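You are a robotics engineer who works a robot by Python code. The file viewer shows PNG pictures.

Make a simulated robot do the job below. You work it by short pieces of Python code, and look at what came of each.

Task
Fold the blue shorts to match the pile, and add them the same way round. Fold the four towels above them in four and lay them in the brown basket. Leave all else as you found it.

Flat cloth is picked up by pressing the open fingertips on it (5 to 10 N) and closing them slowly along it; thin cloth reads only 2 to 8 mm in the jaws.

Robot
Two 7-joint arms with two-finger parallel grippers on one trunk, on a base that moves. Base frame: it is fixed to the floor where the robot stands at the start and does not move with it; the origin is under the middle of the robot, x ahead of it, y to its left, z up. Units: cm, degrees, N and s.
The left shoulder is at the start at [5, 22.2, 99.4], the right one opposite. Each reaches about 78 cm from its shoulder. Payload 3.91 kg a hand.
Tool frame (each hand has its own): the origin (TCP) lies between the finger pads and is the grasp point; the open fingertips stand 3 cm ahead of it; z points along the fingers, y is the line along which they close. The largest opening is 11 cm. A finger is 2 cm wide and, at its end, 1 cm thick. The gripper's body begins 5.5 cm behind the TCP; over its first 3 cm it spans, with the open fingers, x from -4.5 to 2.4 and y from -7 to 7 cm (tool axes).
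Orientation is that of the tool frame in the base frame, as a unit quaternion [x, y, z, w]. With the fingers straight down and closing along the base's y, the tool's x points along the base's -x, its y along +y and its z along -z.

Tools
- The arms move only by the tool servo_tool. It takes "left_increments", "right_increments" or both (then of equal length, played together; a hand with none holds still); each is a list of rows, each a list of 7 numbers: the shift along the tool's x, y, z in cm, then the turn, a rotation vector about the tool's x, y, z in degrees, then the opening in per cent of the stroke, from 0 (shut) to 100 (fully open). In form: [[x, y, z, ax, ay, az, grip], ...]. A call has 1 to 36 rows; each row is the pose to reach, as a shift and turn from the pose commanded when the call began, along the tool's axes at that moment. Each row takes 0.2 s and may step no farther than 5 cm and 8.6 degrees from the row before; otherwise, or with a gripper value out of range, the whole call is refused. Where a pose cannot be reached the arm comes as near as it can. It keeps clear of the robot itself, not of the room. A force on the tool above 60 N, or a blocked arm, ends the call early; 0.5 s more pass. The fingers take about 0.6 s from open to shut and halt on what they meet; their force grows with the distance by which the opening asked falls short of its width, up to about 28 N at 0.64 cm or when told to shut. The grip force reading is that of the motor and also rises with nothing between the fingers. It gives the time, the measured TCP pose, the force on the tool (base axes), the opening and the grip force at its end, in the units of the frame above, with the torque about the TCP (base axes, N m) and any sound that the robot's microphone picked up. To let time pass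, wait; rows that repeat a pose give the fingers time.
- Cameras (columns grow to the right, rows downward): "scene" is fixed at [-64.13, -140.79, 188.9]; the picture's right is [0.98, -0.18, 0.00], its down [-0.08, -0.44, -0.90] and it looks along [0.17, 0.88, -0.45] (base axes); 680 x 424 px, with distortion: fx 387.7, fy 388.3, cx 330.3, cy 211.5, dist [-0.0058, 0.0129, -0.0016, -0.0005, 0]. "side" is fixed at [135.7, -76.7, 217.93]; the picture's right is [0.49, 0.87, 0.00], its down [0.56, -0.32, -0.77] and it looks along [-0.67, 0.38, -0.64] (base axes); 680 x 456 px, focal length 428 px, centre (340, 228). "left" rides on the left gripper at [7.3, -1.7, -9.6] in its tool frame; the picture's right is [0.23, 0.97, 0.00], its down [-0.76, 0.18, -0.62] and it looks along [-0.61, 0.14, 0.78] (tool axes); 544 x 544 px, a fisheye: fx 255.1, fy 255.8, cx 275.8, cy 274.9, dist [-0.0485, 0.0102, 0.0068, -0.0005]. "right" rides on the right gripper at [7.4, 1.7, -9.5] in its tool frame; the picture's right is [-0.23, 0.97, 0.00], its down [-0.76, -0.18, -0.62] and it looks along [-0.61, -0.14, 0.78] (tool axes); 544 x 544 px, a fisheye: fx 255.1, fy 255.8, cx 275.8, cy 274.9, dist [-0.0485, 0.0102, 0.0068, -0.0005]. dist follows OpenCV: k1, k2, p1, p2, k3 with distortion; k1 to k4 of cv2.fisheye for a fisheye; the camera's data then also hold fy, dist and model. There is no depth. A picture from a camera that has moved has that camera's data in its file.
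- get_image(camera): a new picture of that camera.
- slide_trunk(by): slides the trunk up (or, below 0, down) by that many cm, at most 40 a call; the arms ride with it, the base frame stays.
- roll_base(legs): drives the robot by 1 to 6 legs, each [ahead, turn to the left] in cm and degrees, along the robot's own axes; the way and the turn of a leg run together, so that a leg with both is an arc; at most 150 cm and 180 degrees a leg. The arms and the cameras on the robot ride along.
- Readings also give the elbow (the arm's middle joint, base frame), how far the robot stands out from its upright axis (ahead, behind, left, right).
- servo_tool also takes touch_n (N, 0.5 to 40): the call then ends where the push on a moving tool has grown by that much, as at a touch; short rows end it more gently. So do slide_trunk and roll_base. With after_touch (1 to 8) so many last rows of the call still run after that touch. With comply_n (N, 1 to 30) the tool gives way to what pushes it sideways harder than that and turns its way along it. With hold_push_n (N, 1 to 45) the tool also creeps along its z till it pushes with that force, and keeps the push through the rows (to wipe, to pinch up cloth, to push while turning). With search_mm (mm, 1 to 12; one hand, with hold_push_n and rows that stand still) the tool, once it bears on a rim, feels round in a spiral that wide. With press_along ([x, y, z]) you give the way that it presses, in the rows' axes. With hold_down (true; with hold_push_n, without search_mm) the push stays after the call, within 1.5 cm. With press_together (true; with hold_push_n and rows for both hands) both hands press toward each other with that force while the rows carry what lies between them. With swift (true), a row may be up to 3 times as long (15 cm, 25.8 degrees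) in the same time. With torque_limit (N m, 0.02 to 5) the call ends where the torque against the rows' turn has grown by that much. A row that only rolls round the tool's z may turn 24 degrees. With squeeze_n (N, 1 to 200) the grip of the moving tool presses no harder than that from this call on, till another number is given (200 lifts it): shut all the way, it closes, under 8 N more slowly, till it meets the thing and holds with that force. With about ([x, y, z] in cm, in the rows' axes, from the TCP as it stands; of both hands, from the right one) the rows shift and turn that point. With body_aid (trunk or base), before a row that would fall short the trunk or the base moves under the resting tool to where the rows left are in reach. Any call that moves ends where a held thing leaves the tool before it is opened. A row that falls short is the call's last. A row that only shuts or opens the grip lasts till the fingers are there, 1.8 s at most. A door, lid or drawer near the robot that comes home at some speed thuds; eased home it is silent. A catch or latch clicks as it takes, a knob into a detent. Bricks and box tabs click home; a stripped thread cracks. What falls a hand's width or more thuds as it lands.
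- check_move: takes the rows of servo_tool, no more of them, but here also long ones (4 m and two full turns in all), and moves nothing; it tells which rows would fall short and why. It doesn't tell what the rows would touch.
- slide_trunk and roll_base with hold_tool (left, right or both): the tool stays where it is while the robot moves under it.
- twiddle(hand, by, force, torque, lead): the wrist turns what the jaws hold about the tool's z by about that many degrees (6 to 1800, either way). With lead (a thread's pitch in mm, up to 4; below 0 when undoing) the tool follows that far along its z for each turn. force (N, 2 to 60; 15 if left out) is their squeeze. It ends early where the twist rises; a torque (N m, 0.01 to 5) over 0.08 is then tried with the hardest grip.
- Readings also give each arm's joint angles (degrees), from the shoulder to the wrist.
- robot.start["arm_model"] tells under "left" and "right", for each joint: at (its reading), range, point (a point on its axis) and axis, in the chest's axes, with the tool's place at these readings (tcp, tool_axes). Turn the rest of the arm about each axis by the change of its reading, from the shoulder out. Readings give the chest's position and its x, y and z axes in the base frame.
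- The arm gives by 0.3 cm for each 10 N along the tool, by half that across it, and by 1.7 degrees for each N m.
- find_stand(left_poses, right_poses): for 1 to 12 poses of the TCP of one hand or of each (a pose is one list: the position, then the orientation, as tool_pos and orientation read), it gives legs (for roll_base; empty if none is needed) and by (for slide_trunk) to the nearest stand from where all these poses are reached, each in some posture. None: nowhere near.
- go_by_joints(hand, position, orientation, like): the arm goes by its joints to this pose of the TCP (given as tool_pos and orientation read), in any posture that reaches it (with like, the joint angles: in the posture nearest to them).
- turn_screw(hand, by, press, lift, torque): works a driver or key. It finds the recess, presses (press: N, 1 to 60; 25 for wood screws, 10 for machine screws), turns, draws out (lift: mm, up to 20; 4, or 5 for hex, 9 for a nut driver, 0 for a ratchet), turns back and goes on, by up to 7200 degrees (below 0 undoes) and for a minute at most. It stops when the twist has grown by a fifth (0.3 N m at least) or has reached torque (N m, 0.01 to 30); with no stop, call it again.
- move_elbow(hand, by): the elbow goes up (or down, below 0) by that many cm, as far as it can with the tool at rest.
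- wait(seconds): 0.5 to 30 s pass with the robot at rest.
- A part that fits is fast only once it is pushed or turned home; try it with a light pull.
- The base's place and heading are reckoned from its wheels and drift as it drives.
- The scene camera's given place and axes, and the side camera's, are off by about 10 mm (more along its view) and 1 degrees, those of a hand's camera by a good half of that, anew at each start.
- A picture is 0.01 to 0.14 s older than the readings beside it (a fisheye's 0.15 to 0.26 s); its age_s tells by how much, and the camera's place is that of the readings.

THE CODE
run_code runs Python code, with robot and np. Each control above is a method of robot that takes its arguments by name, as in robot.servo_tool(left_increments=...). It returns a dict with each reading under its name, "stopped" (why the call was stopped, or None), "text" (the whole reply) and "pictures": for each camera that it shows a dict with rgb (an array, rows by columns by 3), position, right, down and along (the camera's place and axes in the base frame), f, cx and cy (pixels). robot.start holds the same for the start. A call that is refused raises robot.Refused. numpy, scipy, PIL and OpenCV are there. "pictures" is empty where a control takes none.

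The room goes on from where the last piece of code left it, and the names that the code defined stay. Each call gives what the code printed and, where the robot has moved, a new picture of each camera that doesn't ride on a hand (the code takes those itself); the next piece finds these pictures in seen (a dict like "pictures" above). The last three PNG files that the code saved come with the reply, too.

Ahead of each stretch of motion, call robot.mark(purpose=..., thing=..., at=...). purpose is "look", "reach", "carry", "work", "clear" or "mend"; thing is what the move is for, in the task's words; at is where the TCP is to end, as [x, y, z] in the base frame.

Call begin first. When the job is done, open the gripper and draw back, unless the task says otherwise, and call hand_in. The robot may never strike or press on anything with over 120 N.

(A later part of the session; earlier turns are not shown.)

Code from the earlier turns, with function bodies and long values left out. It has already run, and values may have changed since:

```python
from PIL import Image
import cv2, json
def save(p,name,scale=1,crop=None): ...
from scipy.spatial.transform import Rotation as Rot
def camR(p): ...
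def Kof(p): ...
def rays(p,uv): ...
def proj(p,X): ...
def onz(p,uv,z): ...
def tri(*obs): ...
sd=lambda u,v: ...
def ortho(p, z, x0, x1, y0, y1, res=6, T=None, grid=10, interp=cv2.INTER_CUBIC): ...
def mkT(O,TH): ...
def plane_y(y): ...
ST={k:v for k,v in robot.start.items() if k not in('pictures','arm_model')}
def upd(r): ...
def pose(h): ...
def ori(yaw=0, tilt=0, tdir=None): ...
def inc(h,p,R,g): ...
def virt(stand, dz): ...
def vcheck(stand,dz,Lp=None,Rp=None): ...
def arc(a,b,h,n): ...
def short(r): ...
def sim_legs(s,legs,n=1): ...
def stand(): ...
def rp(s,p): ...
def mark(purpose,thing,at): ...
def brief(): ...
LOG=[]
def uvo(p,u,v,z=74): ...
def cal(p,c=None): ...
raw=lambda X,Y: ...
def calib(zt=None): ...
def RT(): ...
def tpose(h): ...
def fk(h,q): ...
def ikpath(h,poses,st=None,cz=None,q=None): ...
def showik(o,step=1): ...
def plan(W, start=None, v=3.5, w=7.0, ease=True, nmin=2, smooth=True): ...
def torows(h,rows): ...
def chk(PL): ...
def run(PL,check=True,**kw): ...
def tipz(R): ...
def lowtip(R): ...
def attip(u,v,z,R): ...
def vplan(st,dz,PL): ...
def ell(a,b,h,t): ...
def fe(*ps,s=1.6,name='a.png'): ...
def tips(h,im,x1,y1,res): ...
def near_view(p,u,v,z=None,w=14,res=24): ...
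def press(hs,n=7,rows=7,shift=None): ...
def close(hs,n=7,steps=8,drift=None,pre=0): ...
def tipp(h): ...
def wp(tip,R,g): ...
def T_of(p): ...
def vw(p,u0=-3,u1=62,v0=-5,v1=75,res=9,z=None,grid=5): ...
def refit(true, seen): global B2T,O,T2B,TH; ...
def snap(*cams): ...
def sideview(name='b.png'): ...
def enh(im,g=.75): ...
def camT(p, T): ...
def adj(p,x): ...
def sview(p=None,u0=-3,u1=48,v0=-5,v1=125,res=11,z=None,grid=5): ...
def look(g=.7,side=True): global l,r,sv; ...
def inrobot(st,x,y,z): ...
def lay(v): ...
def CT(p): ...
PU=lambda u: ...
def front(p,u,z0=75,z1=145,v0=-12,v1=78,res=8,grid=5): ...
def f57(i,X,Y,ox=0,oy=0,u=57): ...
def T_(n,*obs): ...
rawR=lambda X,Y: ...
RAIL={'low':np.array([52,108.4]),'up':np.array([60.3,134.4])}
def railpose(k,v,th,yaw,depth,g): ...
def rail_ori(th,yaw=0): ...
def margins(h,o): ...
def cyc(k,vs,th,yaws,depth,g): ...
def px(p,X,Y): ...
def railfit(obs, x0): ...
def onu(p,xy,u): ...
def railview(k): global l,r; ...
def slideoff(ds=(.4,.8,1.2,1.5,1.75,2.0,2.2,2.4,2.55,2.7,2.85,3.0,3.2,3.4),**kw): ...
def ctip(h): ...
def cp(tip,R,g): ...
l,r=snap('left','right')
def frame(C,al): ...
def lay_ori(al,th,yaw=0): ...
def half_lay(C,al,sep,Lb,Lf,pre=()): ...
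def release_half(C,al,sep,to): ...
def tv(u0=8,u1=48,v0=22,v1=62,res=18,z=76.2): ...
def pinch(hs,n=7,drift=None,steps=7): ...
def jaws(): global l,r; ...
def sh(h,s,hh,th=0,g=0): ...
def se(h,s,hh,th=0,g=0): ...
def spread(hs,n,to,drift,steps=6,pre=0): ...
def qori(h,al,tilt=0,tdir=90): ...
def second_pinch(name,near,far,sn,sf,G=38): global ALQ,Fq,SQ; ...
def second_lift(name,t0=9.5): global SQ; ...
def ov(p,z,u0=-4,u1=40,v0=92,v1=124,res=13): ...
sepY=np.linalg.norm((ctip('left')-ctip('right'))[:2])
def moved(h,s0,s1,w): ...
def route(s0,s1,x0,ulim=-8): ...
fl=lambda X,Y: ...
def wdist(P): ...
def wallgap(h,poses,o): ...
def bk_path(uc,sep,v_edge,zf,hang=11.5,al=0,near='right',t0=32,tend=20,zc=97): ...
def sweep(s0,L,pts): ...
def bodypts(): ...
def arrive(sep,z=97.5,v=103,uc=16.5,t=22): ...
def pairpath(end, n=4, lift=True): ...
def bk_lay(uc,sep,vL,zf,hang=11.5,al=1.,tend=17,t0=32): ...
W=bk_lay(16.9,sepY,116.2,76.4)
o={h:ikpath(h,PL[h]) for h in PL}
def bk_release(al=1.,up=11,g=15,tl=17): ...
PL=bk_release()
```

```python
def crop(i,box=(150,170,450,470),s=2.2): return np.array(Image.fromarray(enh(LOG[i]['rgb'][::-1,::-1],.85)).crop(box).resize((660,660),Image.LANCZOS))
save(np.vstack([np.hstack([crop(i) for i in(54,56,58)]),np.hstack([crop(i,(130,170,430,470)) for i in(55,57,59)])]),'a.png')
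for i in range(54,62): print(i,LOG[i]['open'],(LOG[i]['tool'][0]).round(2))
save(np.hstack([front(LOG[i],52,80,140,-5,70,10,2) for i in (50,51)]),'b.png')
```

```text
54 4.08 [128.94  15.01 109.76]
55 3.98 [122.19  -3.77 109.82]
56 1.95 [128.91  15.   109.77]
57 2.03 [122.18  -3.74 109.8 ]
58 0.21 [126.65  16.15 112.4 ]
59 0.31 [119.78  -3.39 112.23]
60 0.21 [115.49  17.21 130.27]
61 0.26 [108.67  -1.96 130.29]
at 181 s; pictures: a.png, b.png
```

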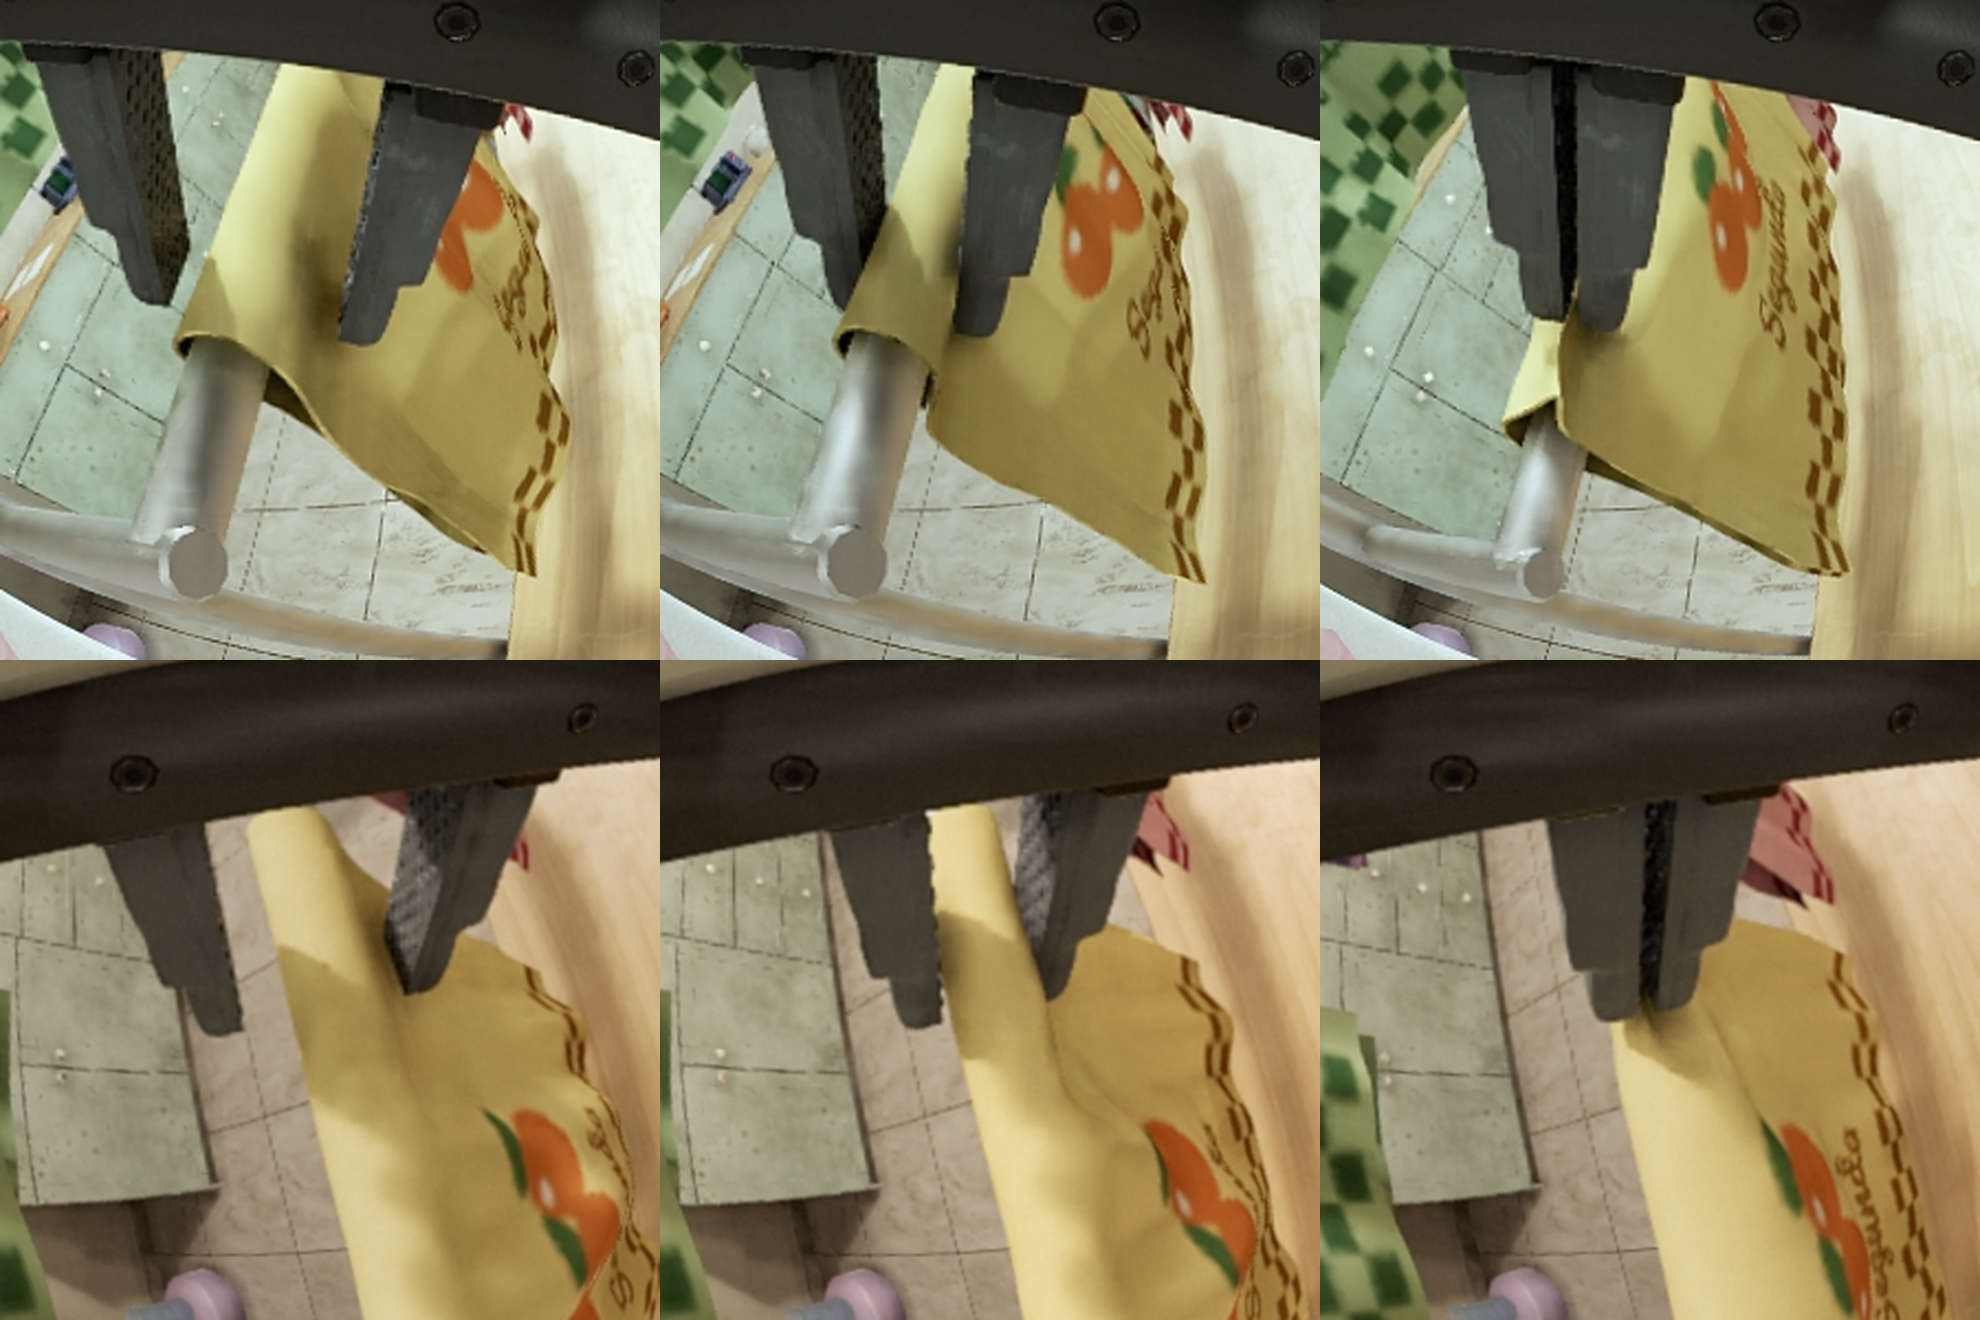

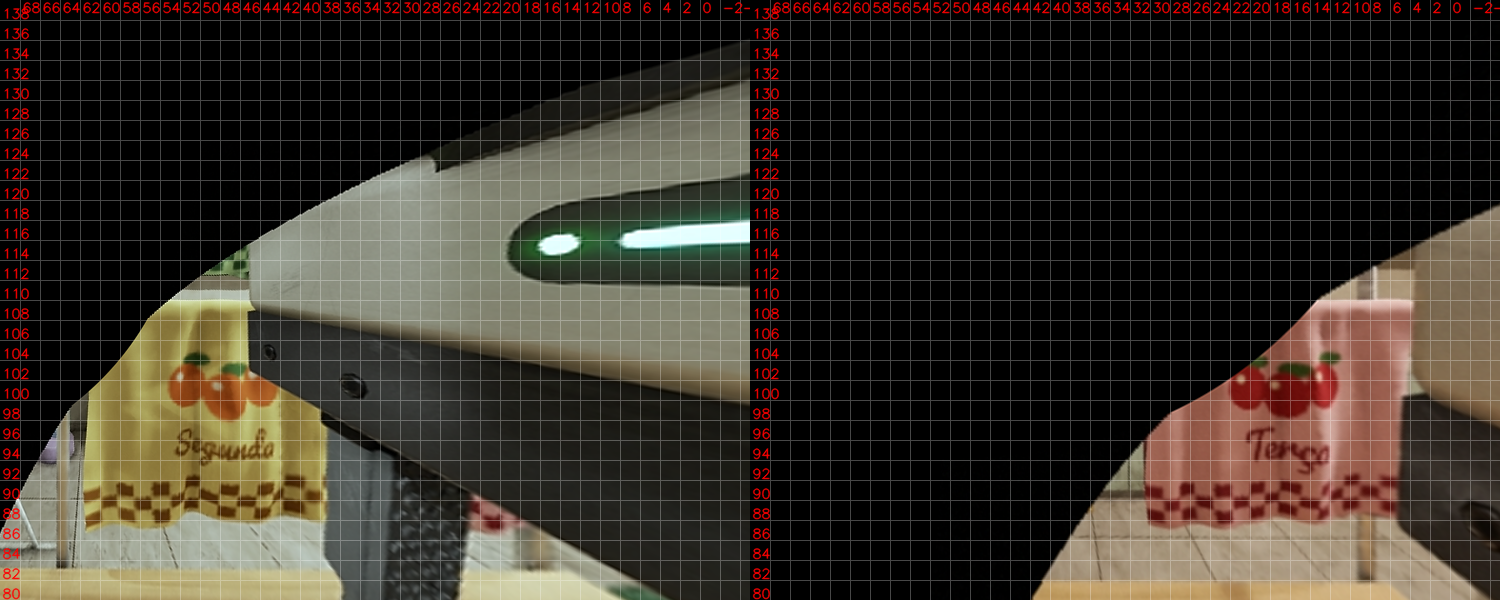

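```python
A0=np.array([-14.6,48.,-14.])
S=stand(); LEGS=route(S,A0,[-20,-56,28,-38,17,64],-7.5); sw=sweep(S,LEGS,bodypts()); print(sw)
if sw.min()>5:
    mark('reach','pink towel',railpose('low',28,55,-25,1.8,30)[0])
    r_=upd(robot.roll_base(legs=LEGS)); print(r_['stopped']); brief(); look(side=False)
    save(np.hstack([vw(l,-5,62,-5,100,9),vw(r,-5,62,-5,100,9)]),'b.png')
```

```text
True 101 [[-20.7, -57.0], [29.4, -38.9], [16.5, 64.9]] [[-40.0, 84.2, -40.1], [-25.4, 59.3, -79.0], [-14.6, 48.0, -14.1]]
[12.3 11.3]
None
L tcp [35.99 42.06 91.57] F [1.3, 1.5, 0.1] open 2.81 gf 0.1 elbow [ 24.05  65.75 112.6 ] q [97.3, 17.2, -99.4, 76.9, 89.8, -92.4, -136.9]
R tcp [20.59 51.18 91.55] F [1.1, -0.1, -1.0] open 2.78 gf 0.0 elbow [ 12.43  19.51 110.8 ] q [93.1, -3.2, -91.3, 93.5, -91.5, 77.0, -67.3]
t 188.6 stand [-16.    46.29 -14.98] chest z 109.25 stopped None
at 189 s; pictures: scene, side, a.png, b.png
```

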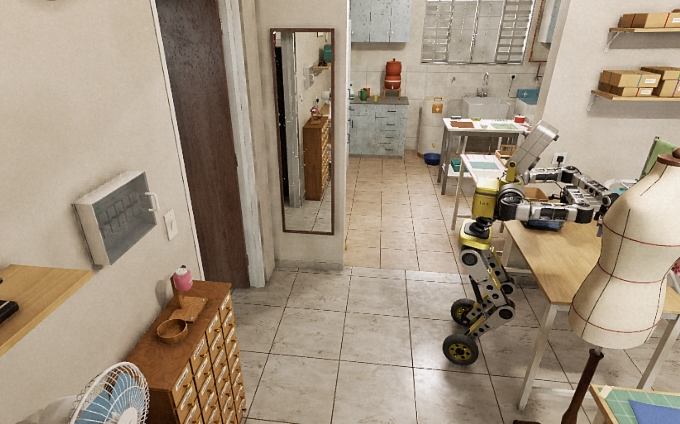

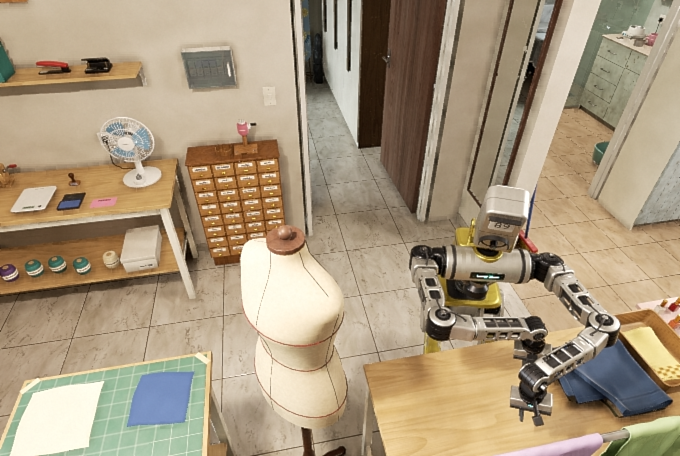

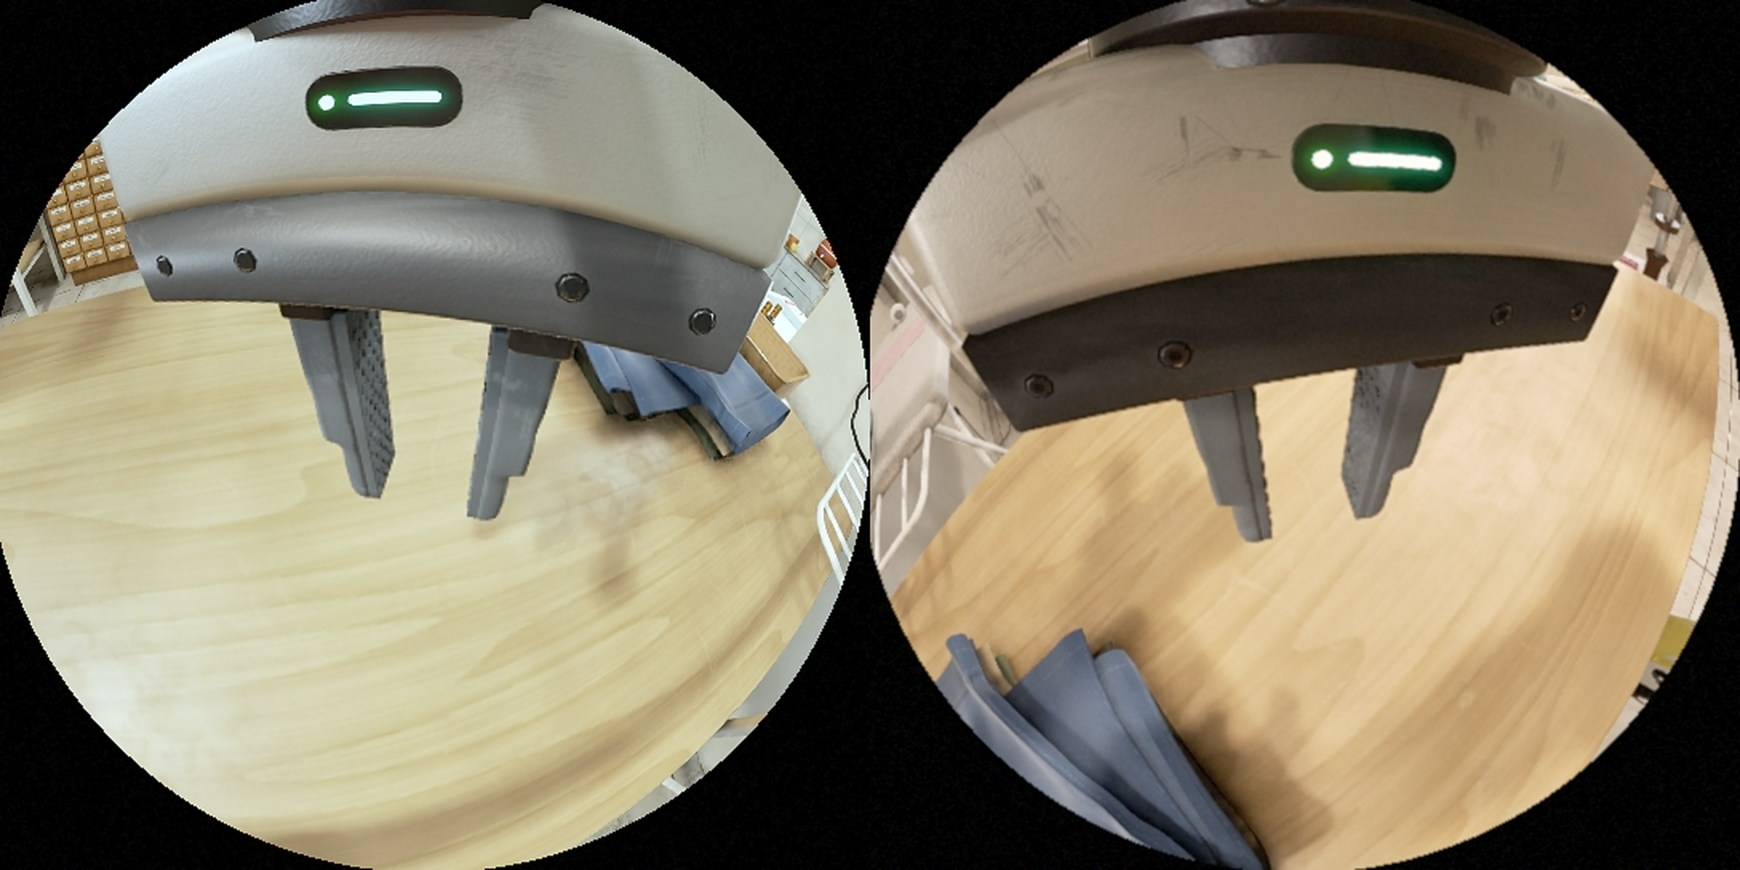

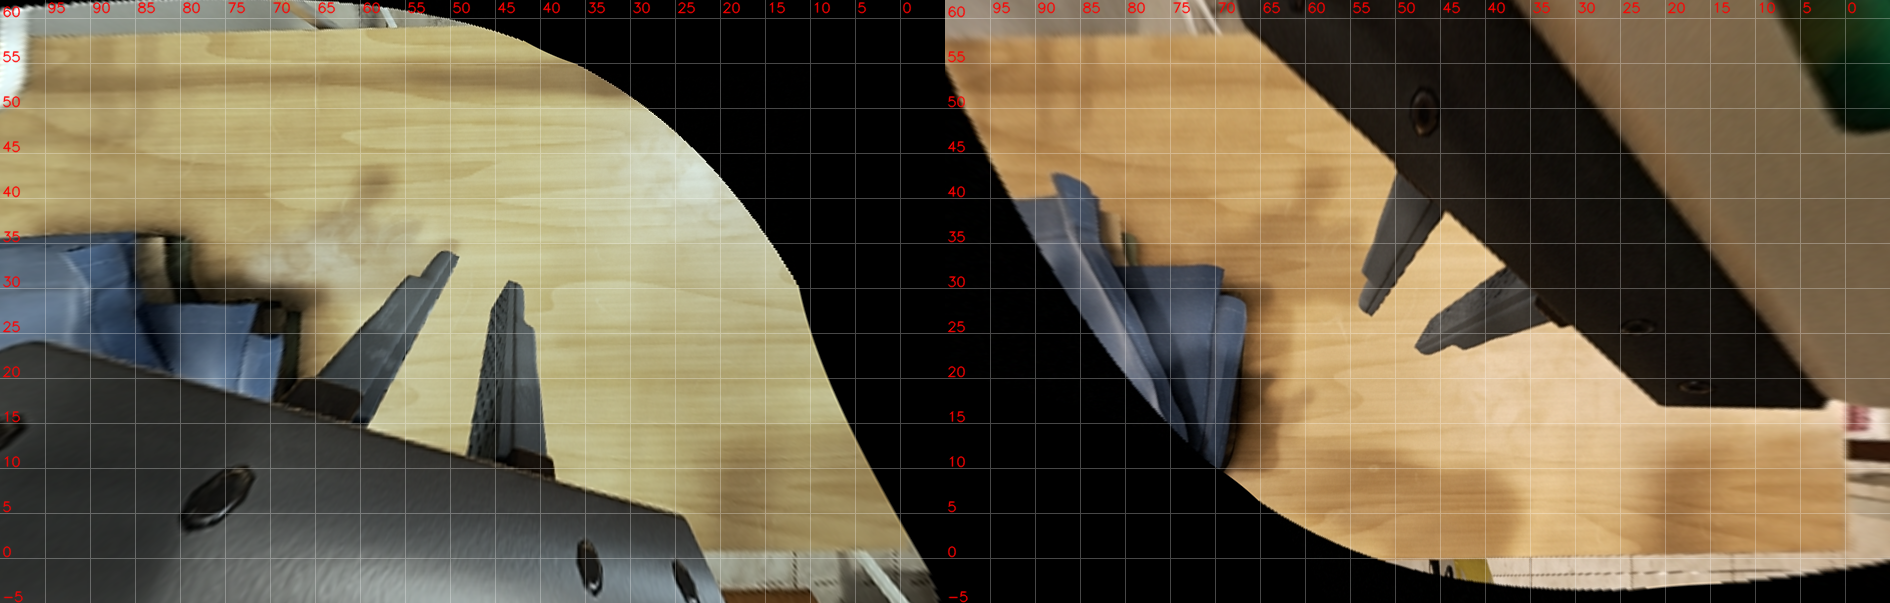

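```python
refit([(0,0),(0,48),(58.6,55),(58.6,95)],[(.8,0),(-.1,48),(58.6,56.1),(57.85,96.1)]); print(stand())
def slerp(Ra,Rb,f): return Ra*Rot.from_rotvec((Ra.inv()*Rb).as_rotvec()*f)
def railpose2(k,v,th,yaw,depth,g,off=0):
    # centre of the fingertips `depth` beyond the rail's axis, measured square to the rail; off: toward the upper finger's side
    R=rail_ori(th,yaw); t=np.radians(th); z=np.array([np.sin(t),0,-np.cos(t)]); y=np.array([np.cos(t),0,np.sin(t)])
    return cp(np.array([RAIL[k][0],v,RAIL[k][1]])+z*depth+y*off,R,g)
def to_rail(k,vs,th,yaws,viaL,viaR,d=-6,g=29):
    E={h:railpose2(k,v,th,y,d,g) for h,v,y in zip(('left','right'),vs,yaws)}; W={}
    for h,via in(('left',viaL),('right',viaR)):
        R0=tpose(h)[1]; W[h]=[(np.array(p,float),slerp(R0,E[h][1],f),g) for p,f in via]+[E[h]]
    return W
for th,yaws in((55,(-25,-15)),(50,(-25,-15)),(50,(-20,-10)),(55,(-20,-8))):
    W=to_rail('low',(27,8),th,yaws,[((38,41,101),.35),((41,36,110),.75)],[((23,36,100),.3),((33,16,110),.75)])
    PL=plan(W,v=4.2,w=8); G={h:[railpose2('low',v,th,y,d,29) for d in(-3,0,1.8)] for h,v,y in zip(('left','right'),(27,8),yaws)}
    print(th,yaws,len(PL['left']),chk({h:PL[h]+G[h] for h in PL})[:300],[margins(h,ikpath(h,PL[h]+G[h])) for h in PL])
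for h in PL: showik(ikpath(h,PL[h]+G[h]),4)
```

```text
dTH 0.9884337467855613 res 0.12593198890751012
[-16.05  46.52 -15.97]
55 (-25, -15) 17 ok ['err 0.0 minmargin 23 (j6 @0) form 87.6', 'err 0.0 minmargin 23 (j2 @0) form 26.7']
50 (-25, -15) 17 ok ['err 0.0 minmargin 23 (j6 @0) form 86.7', 'err 0.0 minmargin 22 (j2 @0) form 26.9']
50 (-20, -10) 17 ok ['err 0.0 minmargin 23 (j6 @0) form 84.9', 'err 0.0 minmargin 23 (j2 @0) form 26.7']
55 (-20, -8) 17 ok ['err 0.0 minmargin 23 (j6 @0) form 85.8', 'err 0.0 minmargin 23 (j2 @0) form 26.5']
[  98   19  -98   79   90  -92 -133] err 0.0 elbow [ 24.  66. 113.] wrist [ 34.  39. 111.]
[ 102   28  -91   85   92  -84 -109] err 0.0 elbow [ 24.  71. 115.] wrist [ 34.  44. 118.]
[105  32 -87  89  87 -75 -81] err 0.0 elbow [ 23.  73. 116.] wrist [ 32.  46. 122.]
[107  27 -86  88  72 -69 -45] err 0.0 elbow [ 23.  70. 117.] wrist [ 30.  43. 124.]
[108  10 -87  71  57 -68 -17] err 0.0 elbow [ 23.  62. 118.] wrist [ 30.  35. 124.]
[102   6 -89  56  56 -58 -25] err 0.0 elbow [ 23.  60. 115.] wrist [ 37.  35. 120.]
[ 94   0 -91  97 -92  77 -65] err 0.0 elbow [ 12.  18. 111.] wrist [ 18.  46. 111.]
[100  20 -87 112 -95  77 -57] err 0.0 elbow [  7.   8. 114.] wrist [ 16.  35. 116.]
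[103  40 -83 114 -99  76 -58] err 0.0 elbow [  0.   0. 115.] wrist [ 16.  24. 121.]
[ 104   45  -82   98 -106   70  -60] err 0.0 elbow [ -2.  -1. 115.] wrist [ 20.  15. 124.]
[ 104   32  -82   68 -114   61  -62] err 0.0 elbow [  3.   3. 116.] wrist [ 29.  11. 125.]
[  99   19  -82   45 -112   51  -71] err 0.0 elbow [  8.   8. 114.] wrist [ 36.  11. 120.]
at 189 s; pictures: scene, side
```

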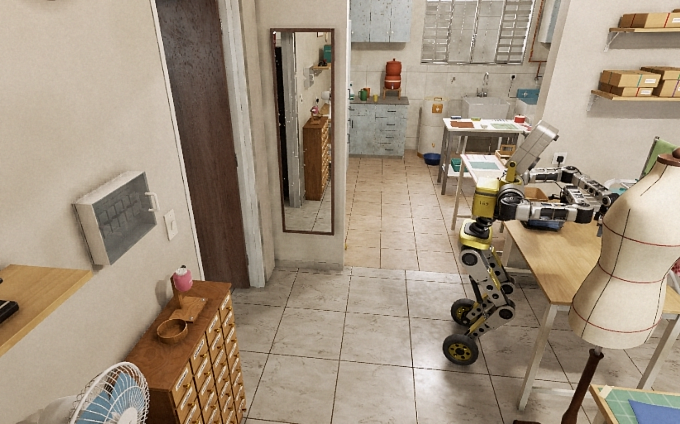

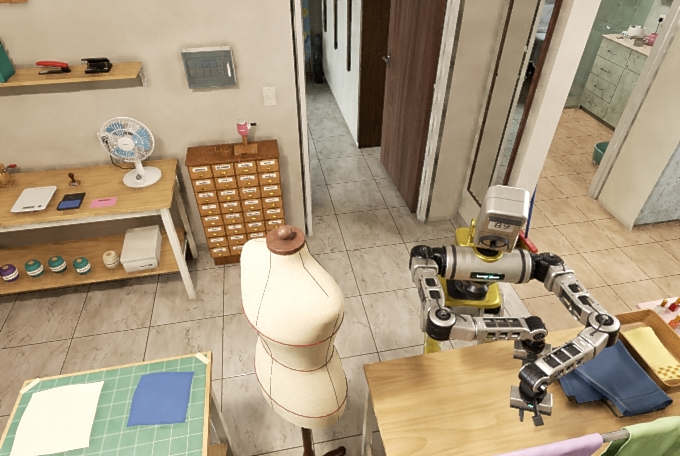

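```python
TH_,YW=46,(-15,-8)
W=to_rail('low',(27,8),TH_,YW,[((40,42,103),.35),((43,37,112),.75)],[((26,38,100),.3),((37,18,111),.75)],d=-5)
PL=plan(W,v=4.2,w=8); G={h:[railpose2('low',v,TH_,y,d,29) for d in(-3,0,1.8)] for h,v,y in zip(('left','right'),(27,8),YW)}
c=chk({h:PL[h]+G[h] for h in PL}); print(len(PL['left']),c[:300],[margins(h,ikpath(h,PL[h]+G[h])) for h in PL])
print('max u of camera/body',[max((w[0]+w[1].apply([x,y,z]))[0] for w in PL[h] for x,y,z in[(9,0,-9.6),(0,7,-5.5),(0,-7,-5.5),(0,0,3)]) for h in PL])
if c=='ok':
    mark('reach','pink towel',G['left'][-1][0]); run(PL); brief(); railview('low'); 
    save(np.hstack([front(l,51.5,84,116,-4,40,18,2),front(r,51.5,84,116,-4,40,18,2)]),'b.png'); fe(l,r,name='c.png')
```

```text
17 ok ['err 0.0 minmargin 21 (j2 @19) form 81.6', 'err 0.0 minmargin 22 (j2 @0) form 28.6']
max u of camera/body [np.float64(48.47506169879317), np.float64(48.47506169879316)]
["left joints allow a turn about the tool's z of: [140.0, -230.0]", "right joints allow a turn about the tool's z of: [250.0, -90.0]", 'stops so far: 1']
L tcp [ 46.38  27.78 114.52] F [-0.5, 1.6, -1.7] open 3.12 gf 0.0 elbow [ 21.21  57.92 119.7 ] q [110.5, 1.9, -88.3, 52.3, 69.7, -71.4, -26.6]
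R tcp [ 46.36   8.45 114.54] F [-0.3, 1.4, -2.7] open 3.17 gf 0.0 elbow [  6.05   7.48 117.4 ] q [106.2, 21.8, -81.8, 48.1, -105.8, 67.6, -74.5]
t 192.5 stand [-16.04  46.53 -15.97] chest z 109.23 stopped None
at 192 s; pictures: scene, side, a.png, b.png, c.png
```

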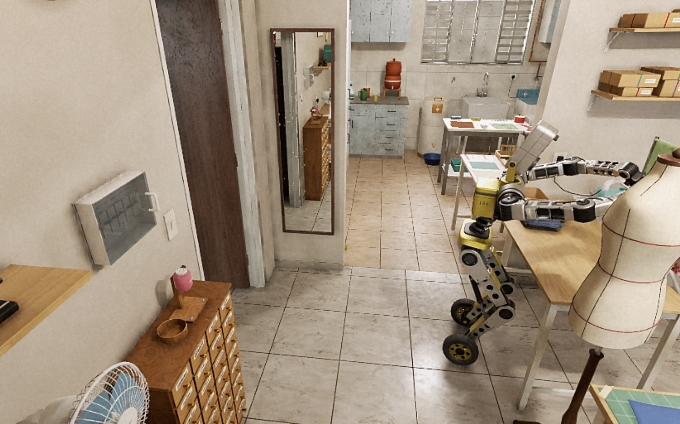

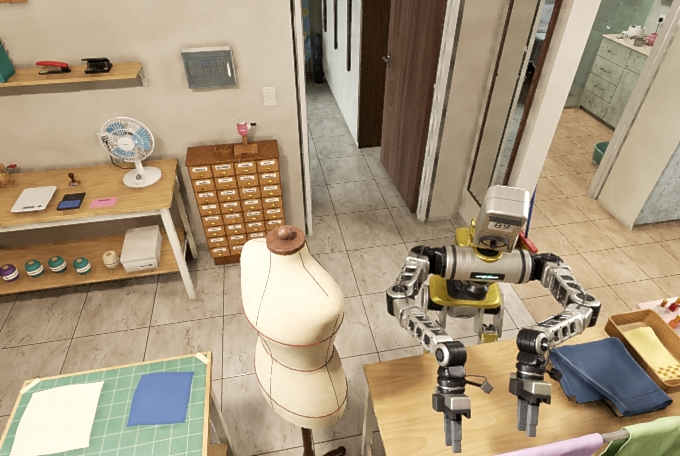

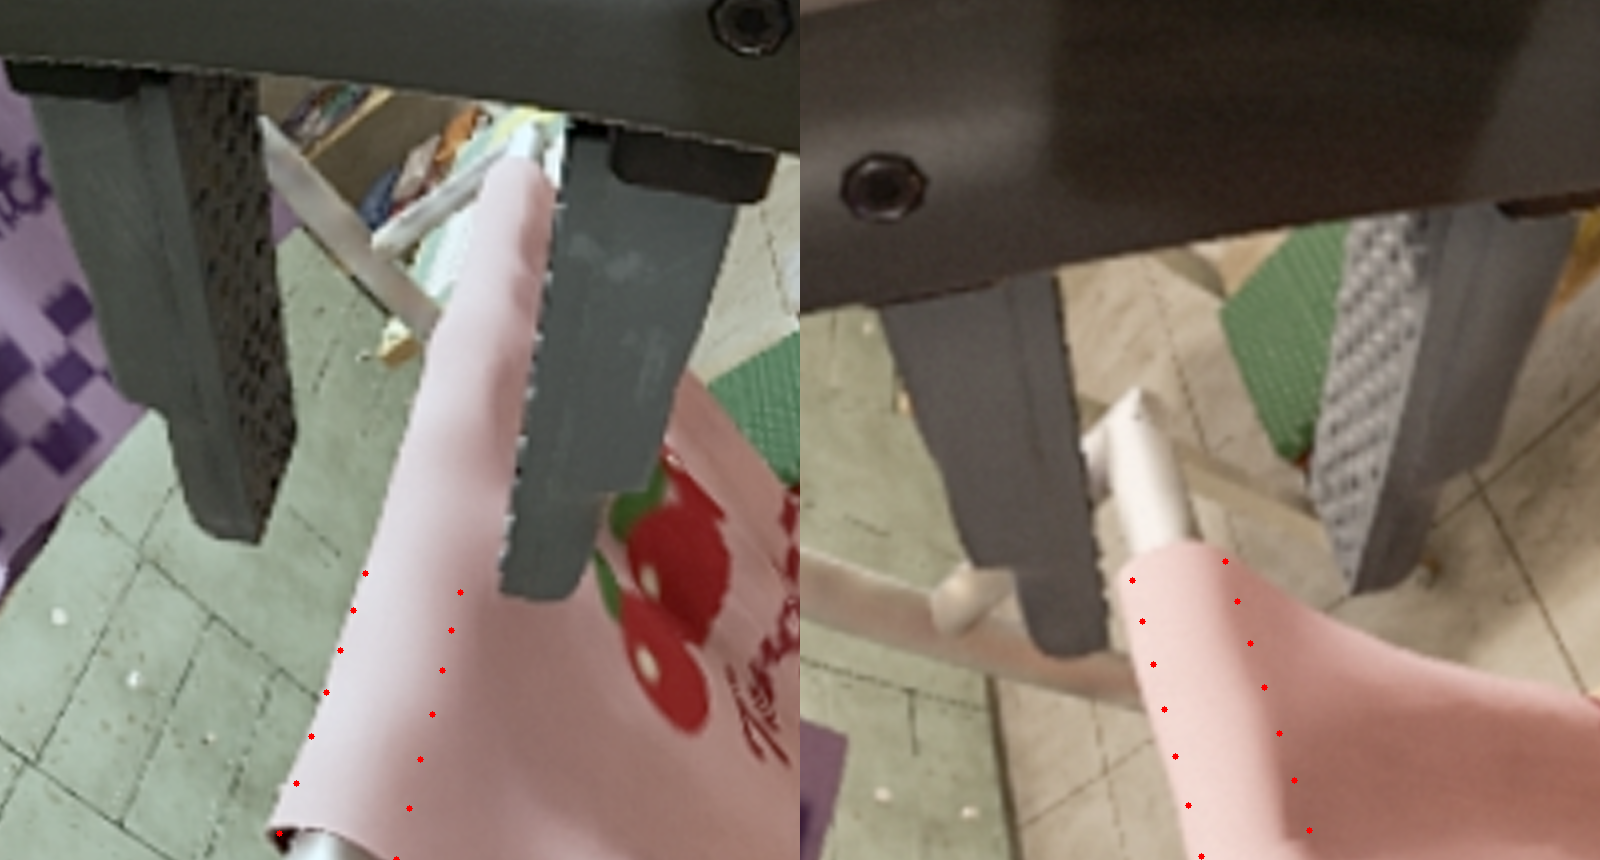

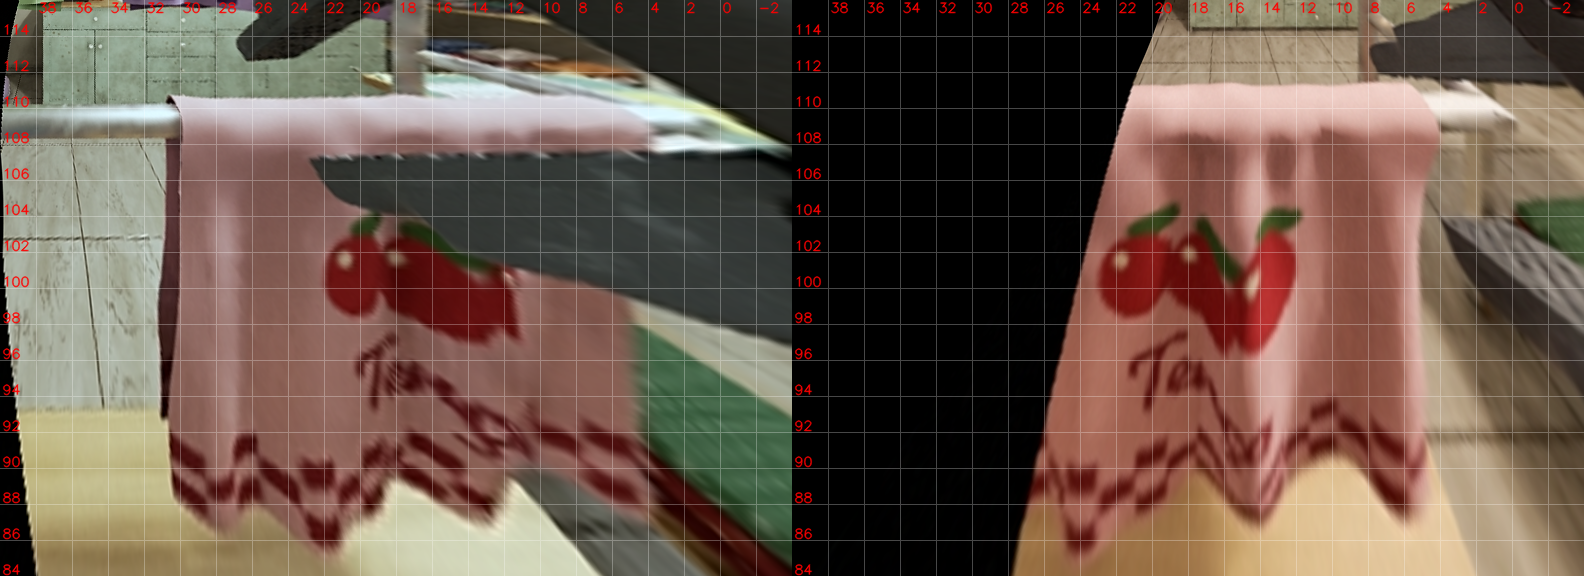

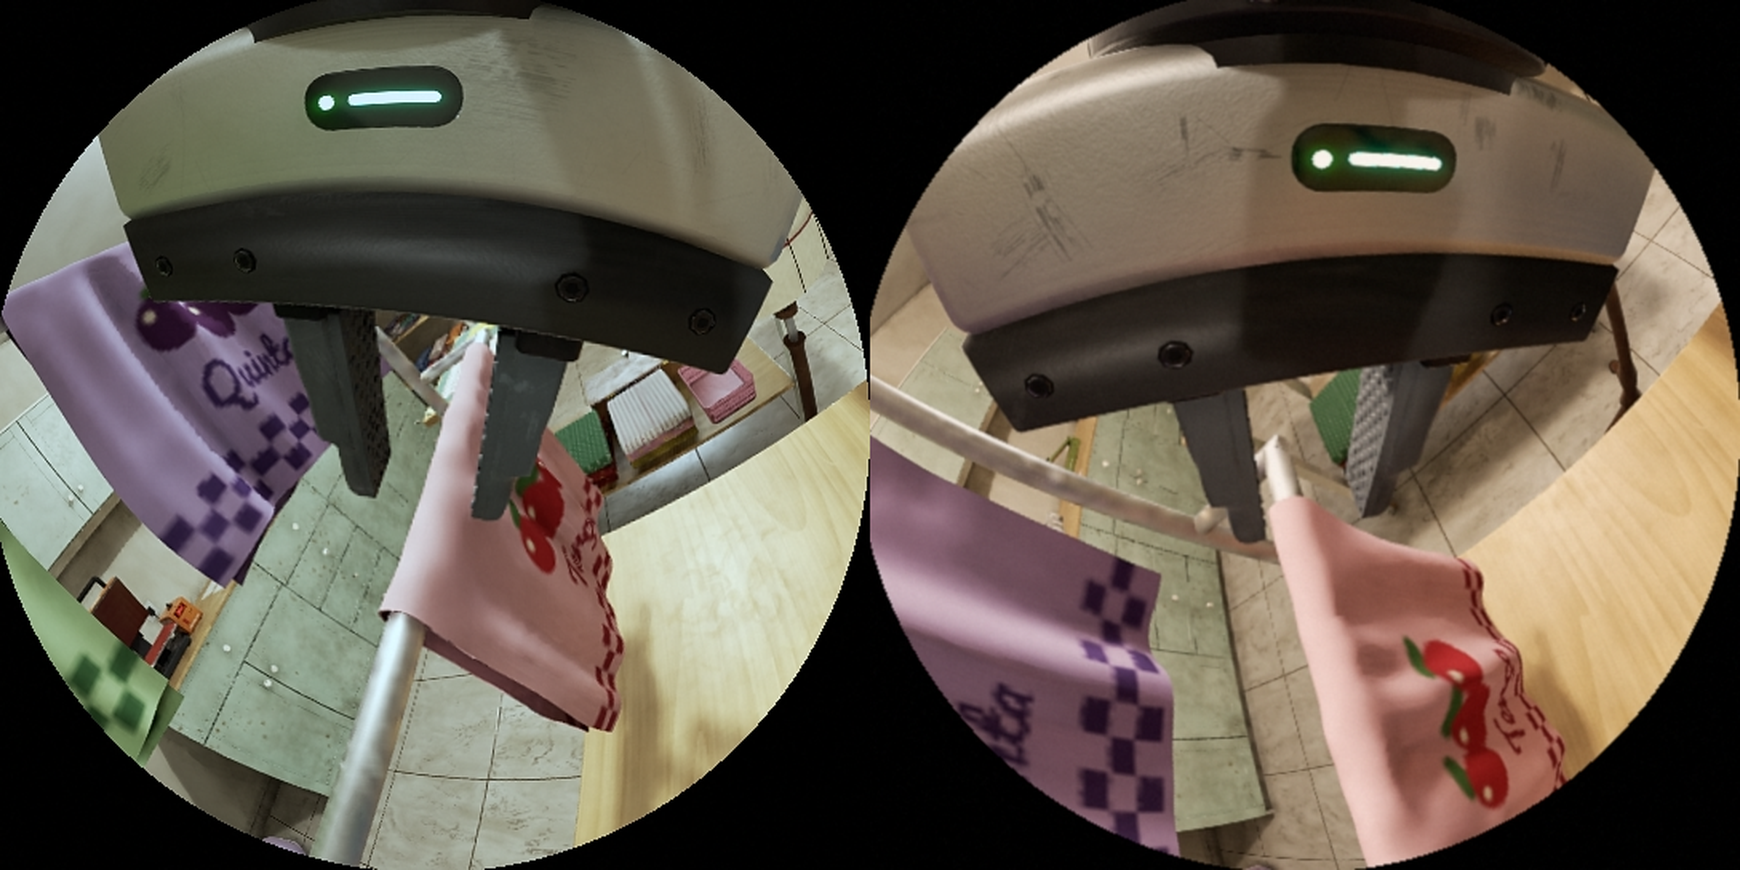

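```python
def railortho(p,k,th,v0,v1,res=40,w=3):
    t=np.radians(th); y=np.array([np.cos(t),0,np.sin(t)]); c=CT(p)
    vs=np.arange(v1,v0,-1/res); ys=np.arange(w,-w,-1/res); V,Y=np.meshgrid(vs,ys)
    P=np.array([RAIL[k][0],0,RAIL[k][1]])+V[...,None]*[0,1,0]+Y[...,None]*y
    q=proj(c,P.reshape(-1,3)).reshape(*V.shape,2).astype(np.float32)
    im=cv2.remap(enh(np.ascontiguousarray(p['rgb']),.85),q[...,0],q[...,1],cv2.INTER_CUBIC)
    for yy in np.arange(-w+.5,w,.5):
        Yp=int((w-yy)*res)
        for x in range(0,im.shape[1],16): cv2.line(im,(x,Yp),(x+(8 if yy%1==0 else 2),Yp),(255,0,0) if yy==0 else (0,0,255),1)
        if yy%1==0: cv2.putText(im,'%d'%yy,(2,Yp-2),0,.45,(255,0,0),1)
    for v in range(int(np.ceil(v0)),int(v1)+1):
        X=int((v1-v)*res); cv2.line(im,(X,0),(X,14),(255,0,0),1); cv2.putText(im,str(v),(X+2,26),0,.45,(255,0,0),1)
    return im
save(np.vstack([railortho(l,'low',46,18,40,70),railortho(r,'low',46,-2,20,70)]),'a.png')
```

```text
at 192 s; pictures: a.png
```

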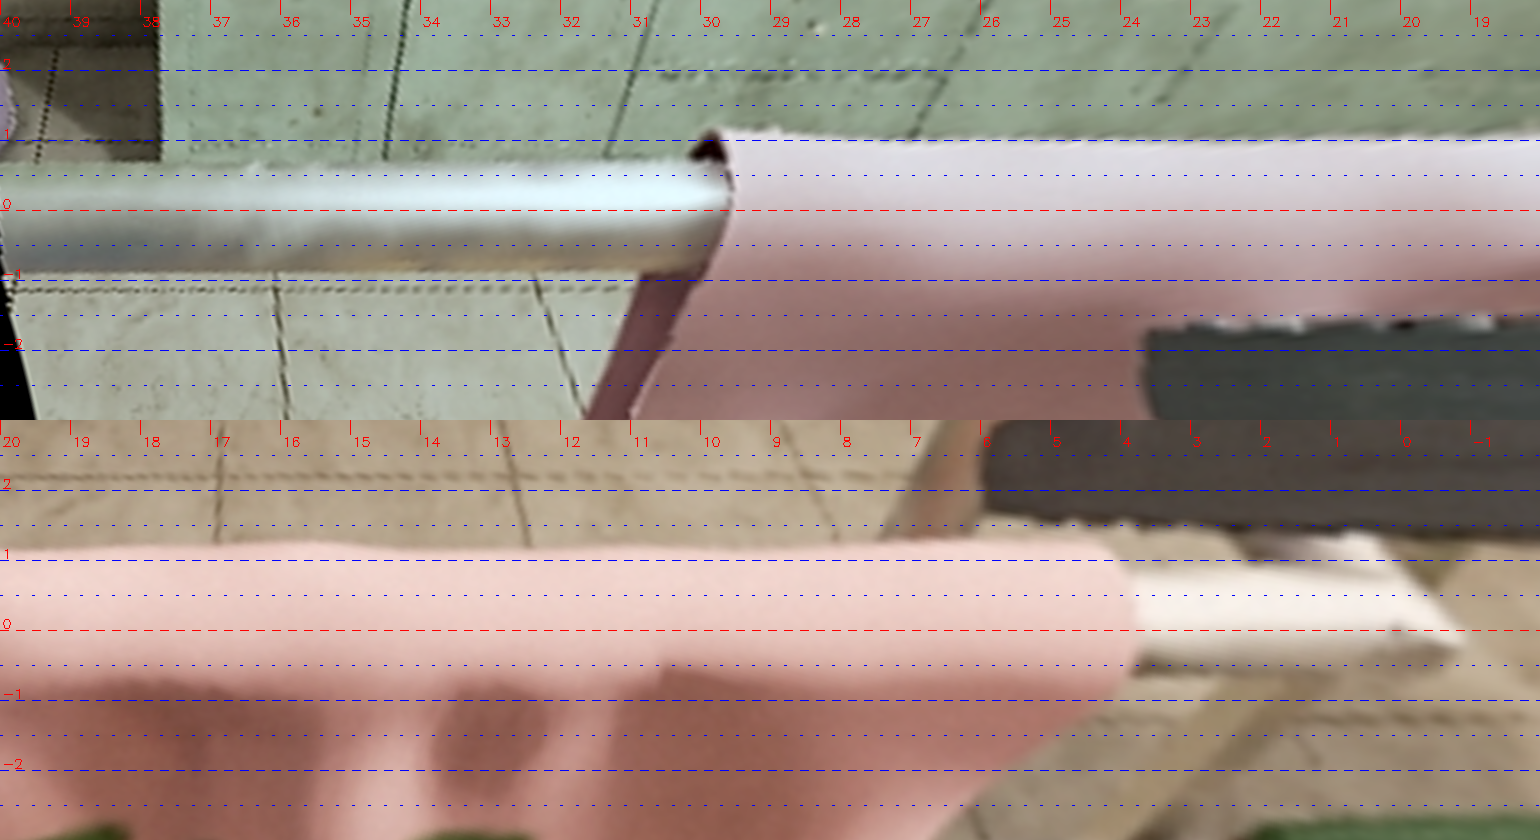

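```python
def tF(h): return RT().inv().apply(ST[h+'_wrist_force'])
def railF(th):
    t=np.radians(th); z=np.array([np.sin(t),0,-np.cos(t)]); y=np.array([np.cos(t),0,np.sin(t)])
    return {h:dict(y=round(float(tF(h)@y),1),z=round(float(tF(h)@z),1),v=round(float(tF(h)[1]),1)) for h in('left','right')}
RG=dict(k='low',th=46,v={'left':26.7,'right':6.9},yaw={'left':-15,'right':-8},off={'left':-.15,'right':.07})
def rg(h,d,g): return railpose2(RG['k'],RG['v'][h],RG['th'],RG['yaw'][h],d,g,RG['off'][h])
HS=('left','right')
W={h:[rg(h,-2,28),rg(h,1.8,28)] for h in HS}; PL=plan(W,v=1.3)
mark('reach','pink towel',W['left'][-1][0]); run(PL); print(railF(46)); snap('left','right')
mark('work','pink towel',W['left'][-1][0])
run({h:[rg(h,1.8,0)]*4 for h in HS},check=False,squeeze_n=9); brief(); print(railF(46)); jaws()
```

```text
["left joints allow a turn about the tool's z of: [140.0, -210.0]", "right joints allow a turn about the tool's z of: [270.0, -80.0]", 'stops so far: 1']
{'left': {'y': -1.6, 'z': -0.8, 'v': -0.7}, 'right': {'y': -2.9, 'z': 0.9, 'v': 0.7}}
["left joints allow a turn about the tool's z of: [140.0, -210.0]", "right joints allow a turn about the tool's z of: [270.0, -80.0]", 'stops so far: 1']
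L tcp [ 51.27  27.52 109.78] F [1.7, -2.1, 0.7] open 1.85 gf 7.5 elbow [ 21.15  55.26 116.8 ] q [104.9, -3.1, -91.0, 37.6, 70.4, -62.6, -34.0]
R tcp [ 51.24   7.31 109.86] F [-1.8, 1.4, -1.3] open 1.95 gf 7.7 elbow [ 10.28  15.33 115.9 ] q [102.3, 4.9, -79.0, 13.5, -101.9, 58.5, -93.3]
t 195.8 stand [-16.04  46.53 -15.97] chest z 109.2 stopped None
{'left': {'y': 2.1, 'z': 1.2, 'v': -1.5}, 'right': {'y': -2.4, 'z': -0.6, 'v': 0.8}}
at 196 s; pictures: scene, side, a.png
```

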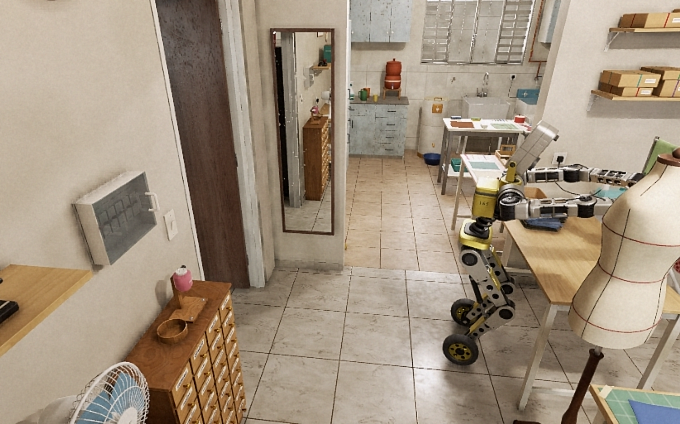

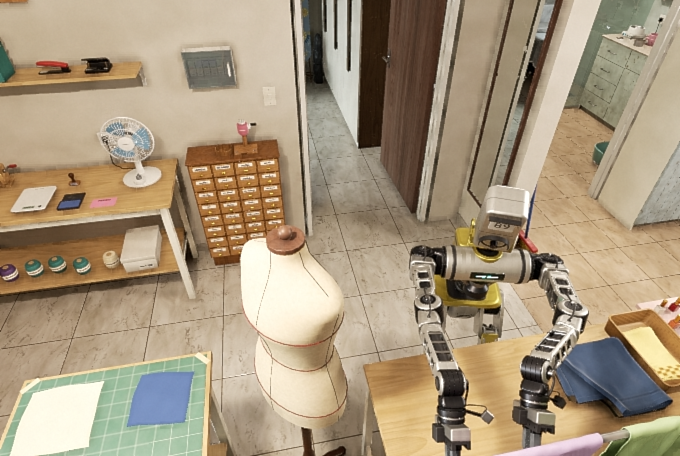

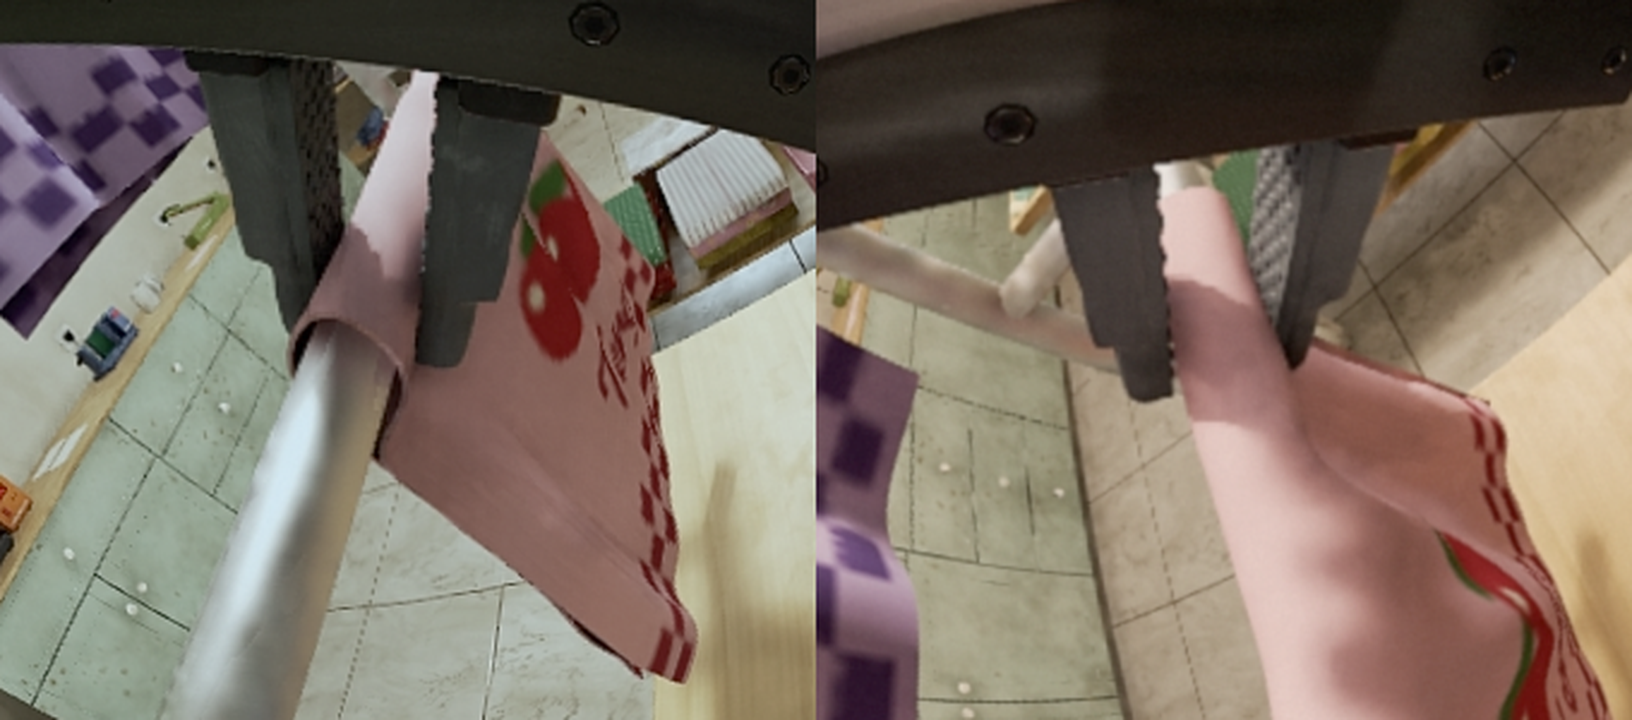

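```python
RG['off']['right']-=.05
sv0=snap('side')
run({h:[rg(h,d,0) for d in(1.5,1.1,.7,.4)] for h in HS},check=False,touch_n=22); brief(); print(railF(46)); jaws()
sv=snap('side'); save(np.vstack([p['rgb'][416:456,480:680] for p in(sv0,sv)]),'b.png',7)
```

```text
["left joints allow a turn about the tool's z of: [140.0, -210.0]", "right joints allow a turn about the tool's z of: [260.0, -80.0]", 'stops so far: 1']
L tcp [ 50.59  27.59 110.4 ] F [8.3, -3.9, -1.2] open 1.79 gf 8.0 elbow [ 21.22  55.7  117.3 ] q [105.9, -2.4, -90.8, 40.1, 70.1, -64.5, -32.7]
R tcp [ 50.42   7.34 110.59] F [1.9, 0.5, -6.5] open 1.82 gf 7.2 elbow [  9.05  12.07 115.9 ] q [102.5, 11.5, -81.0, 27.2, -104.2, 60.6, -85.2]
t 197.6 stand [-16.04  46.53 -15.97] chest z 109.2 stopped None
{'left': {'y': 5.5, 'z': 7.4, 'v': -1.1}, 'right': {'y': -3.5, 'z': 5.7, 'v': 1.1}}
at 198 s; pictures: scene, side, a.png, b.png
```

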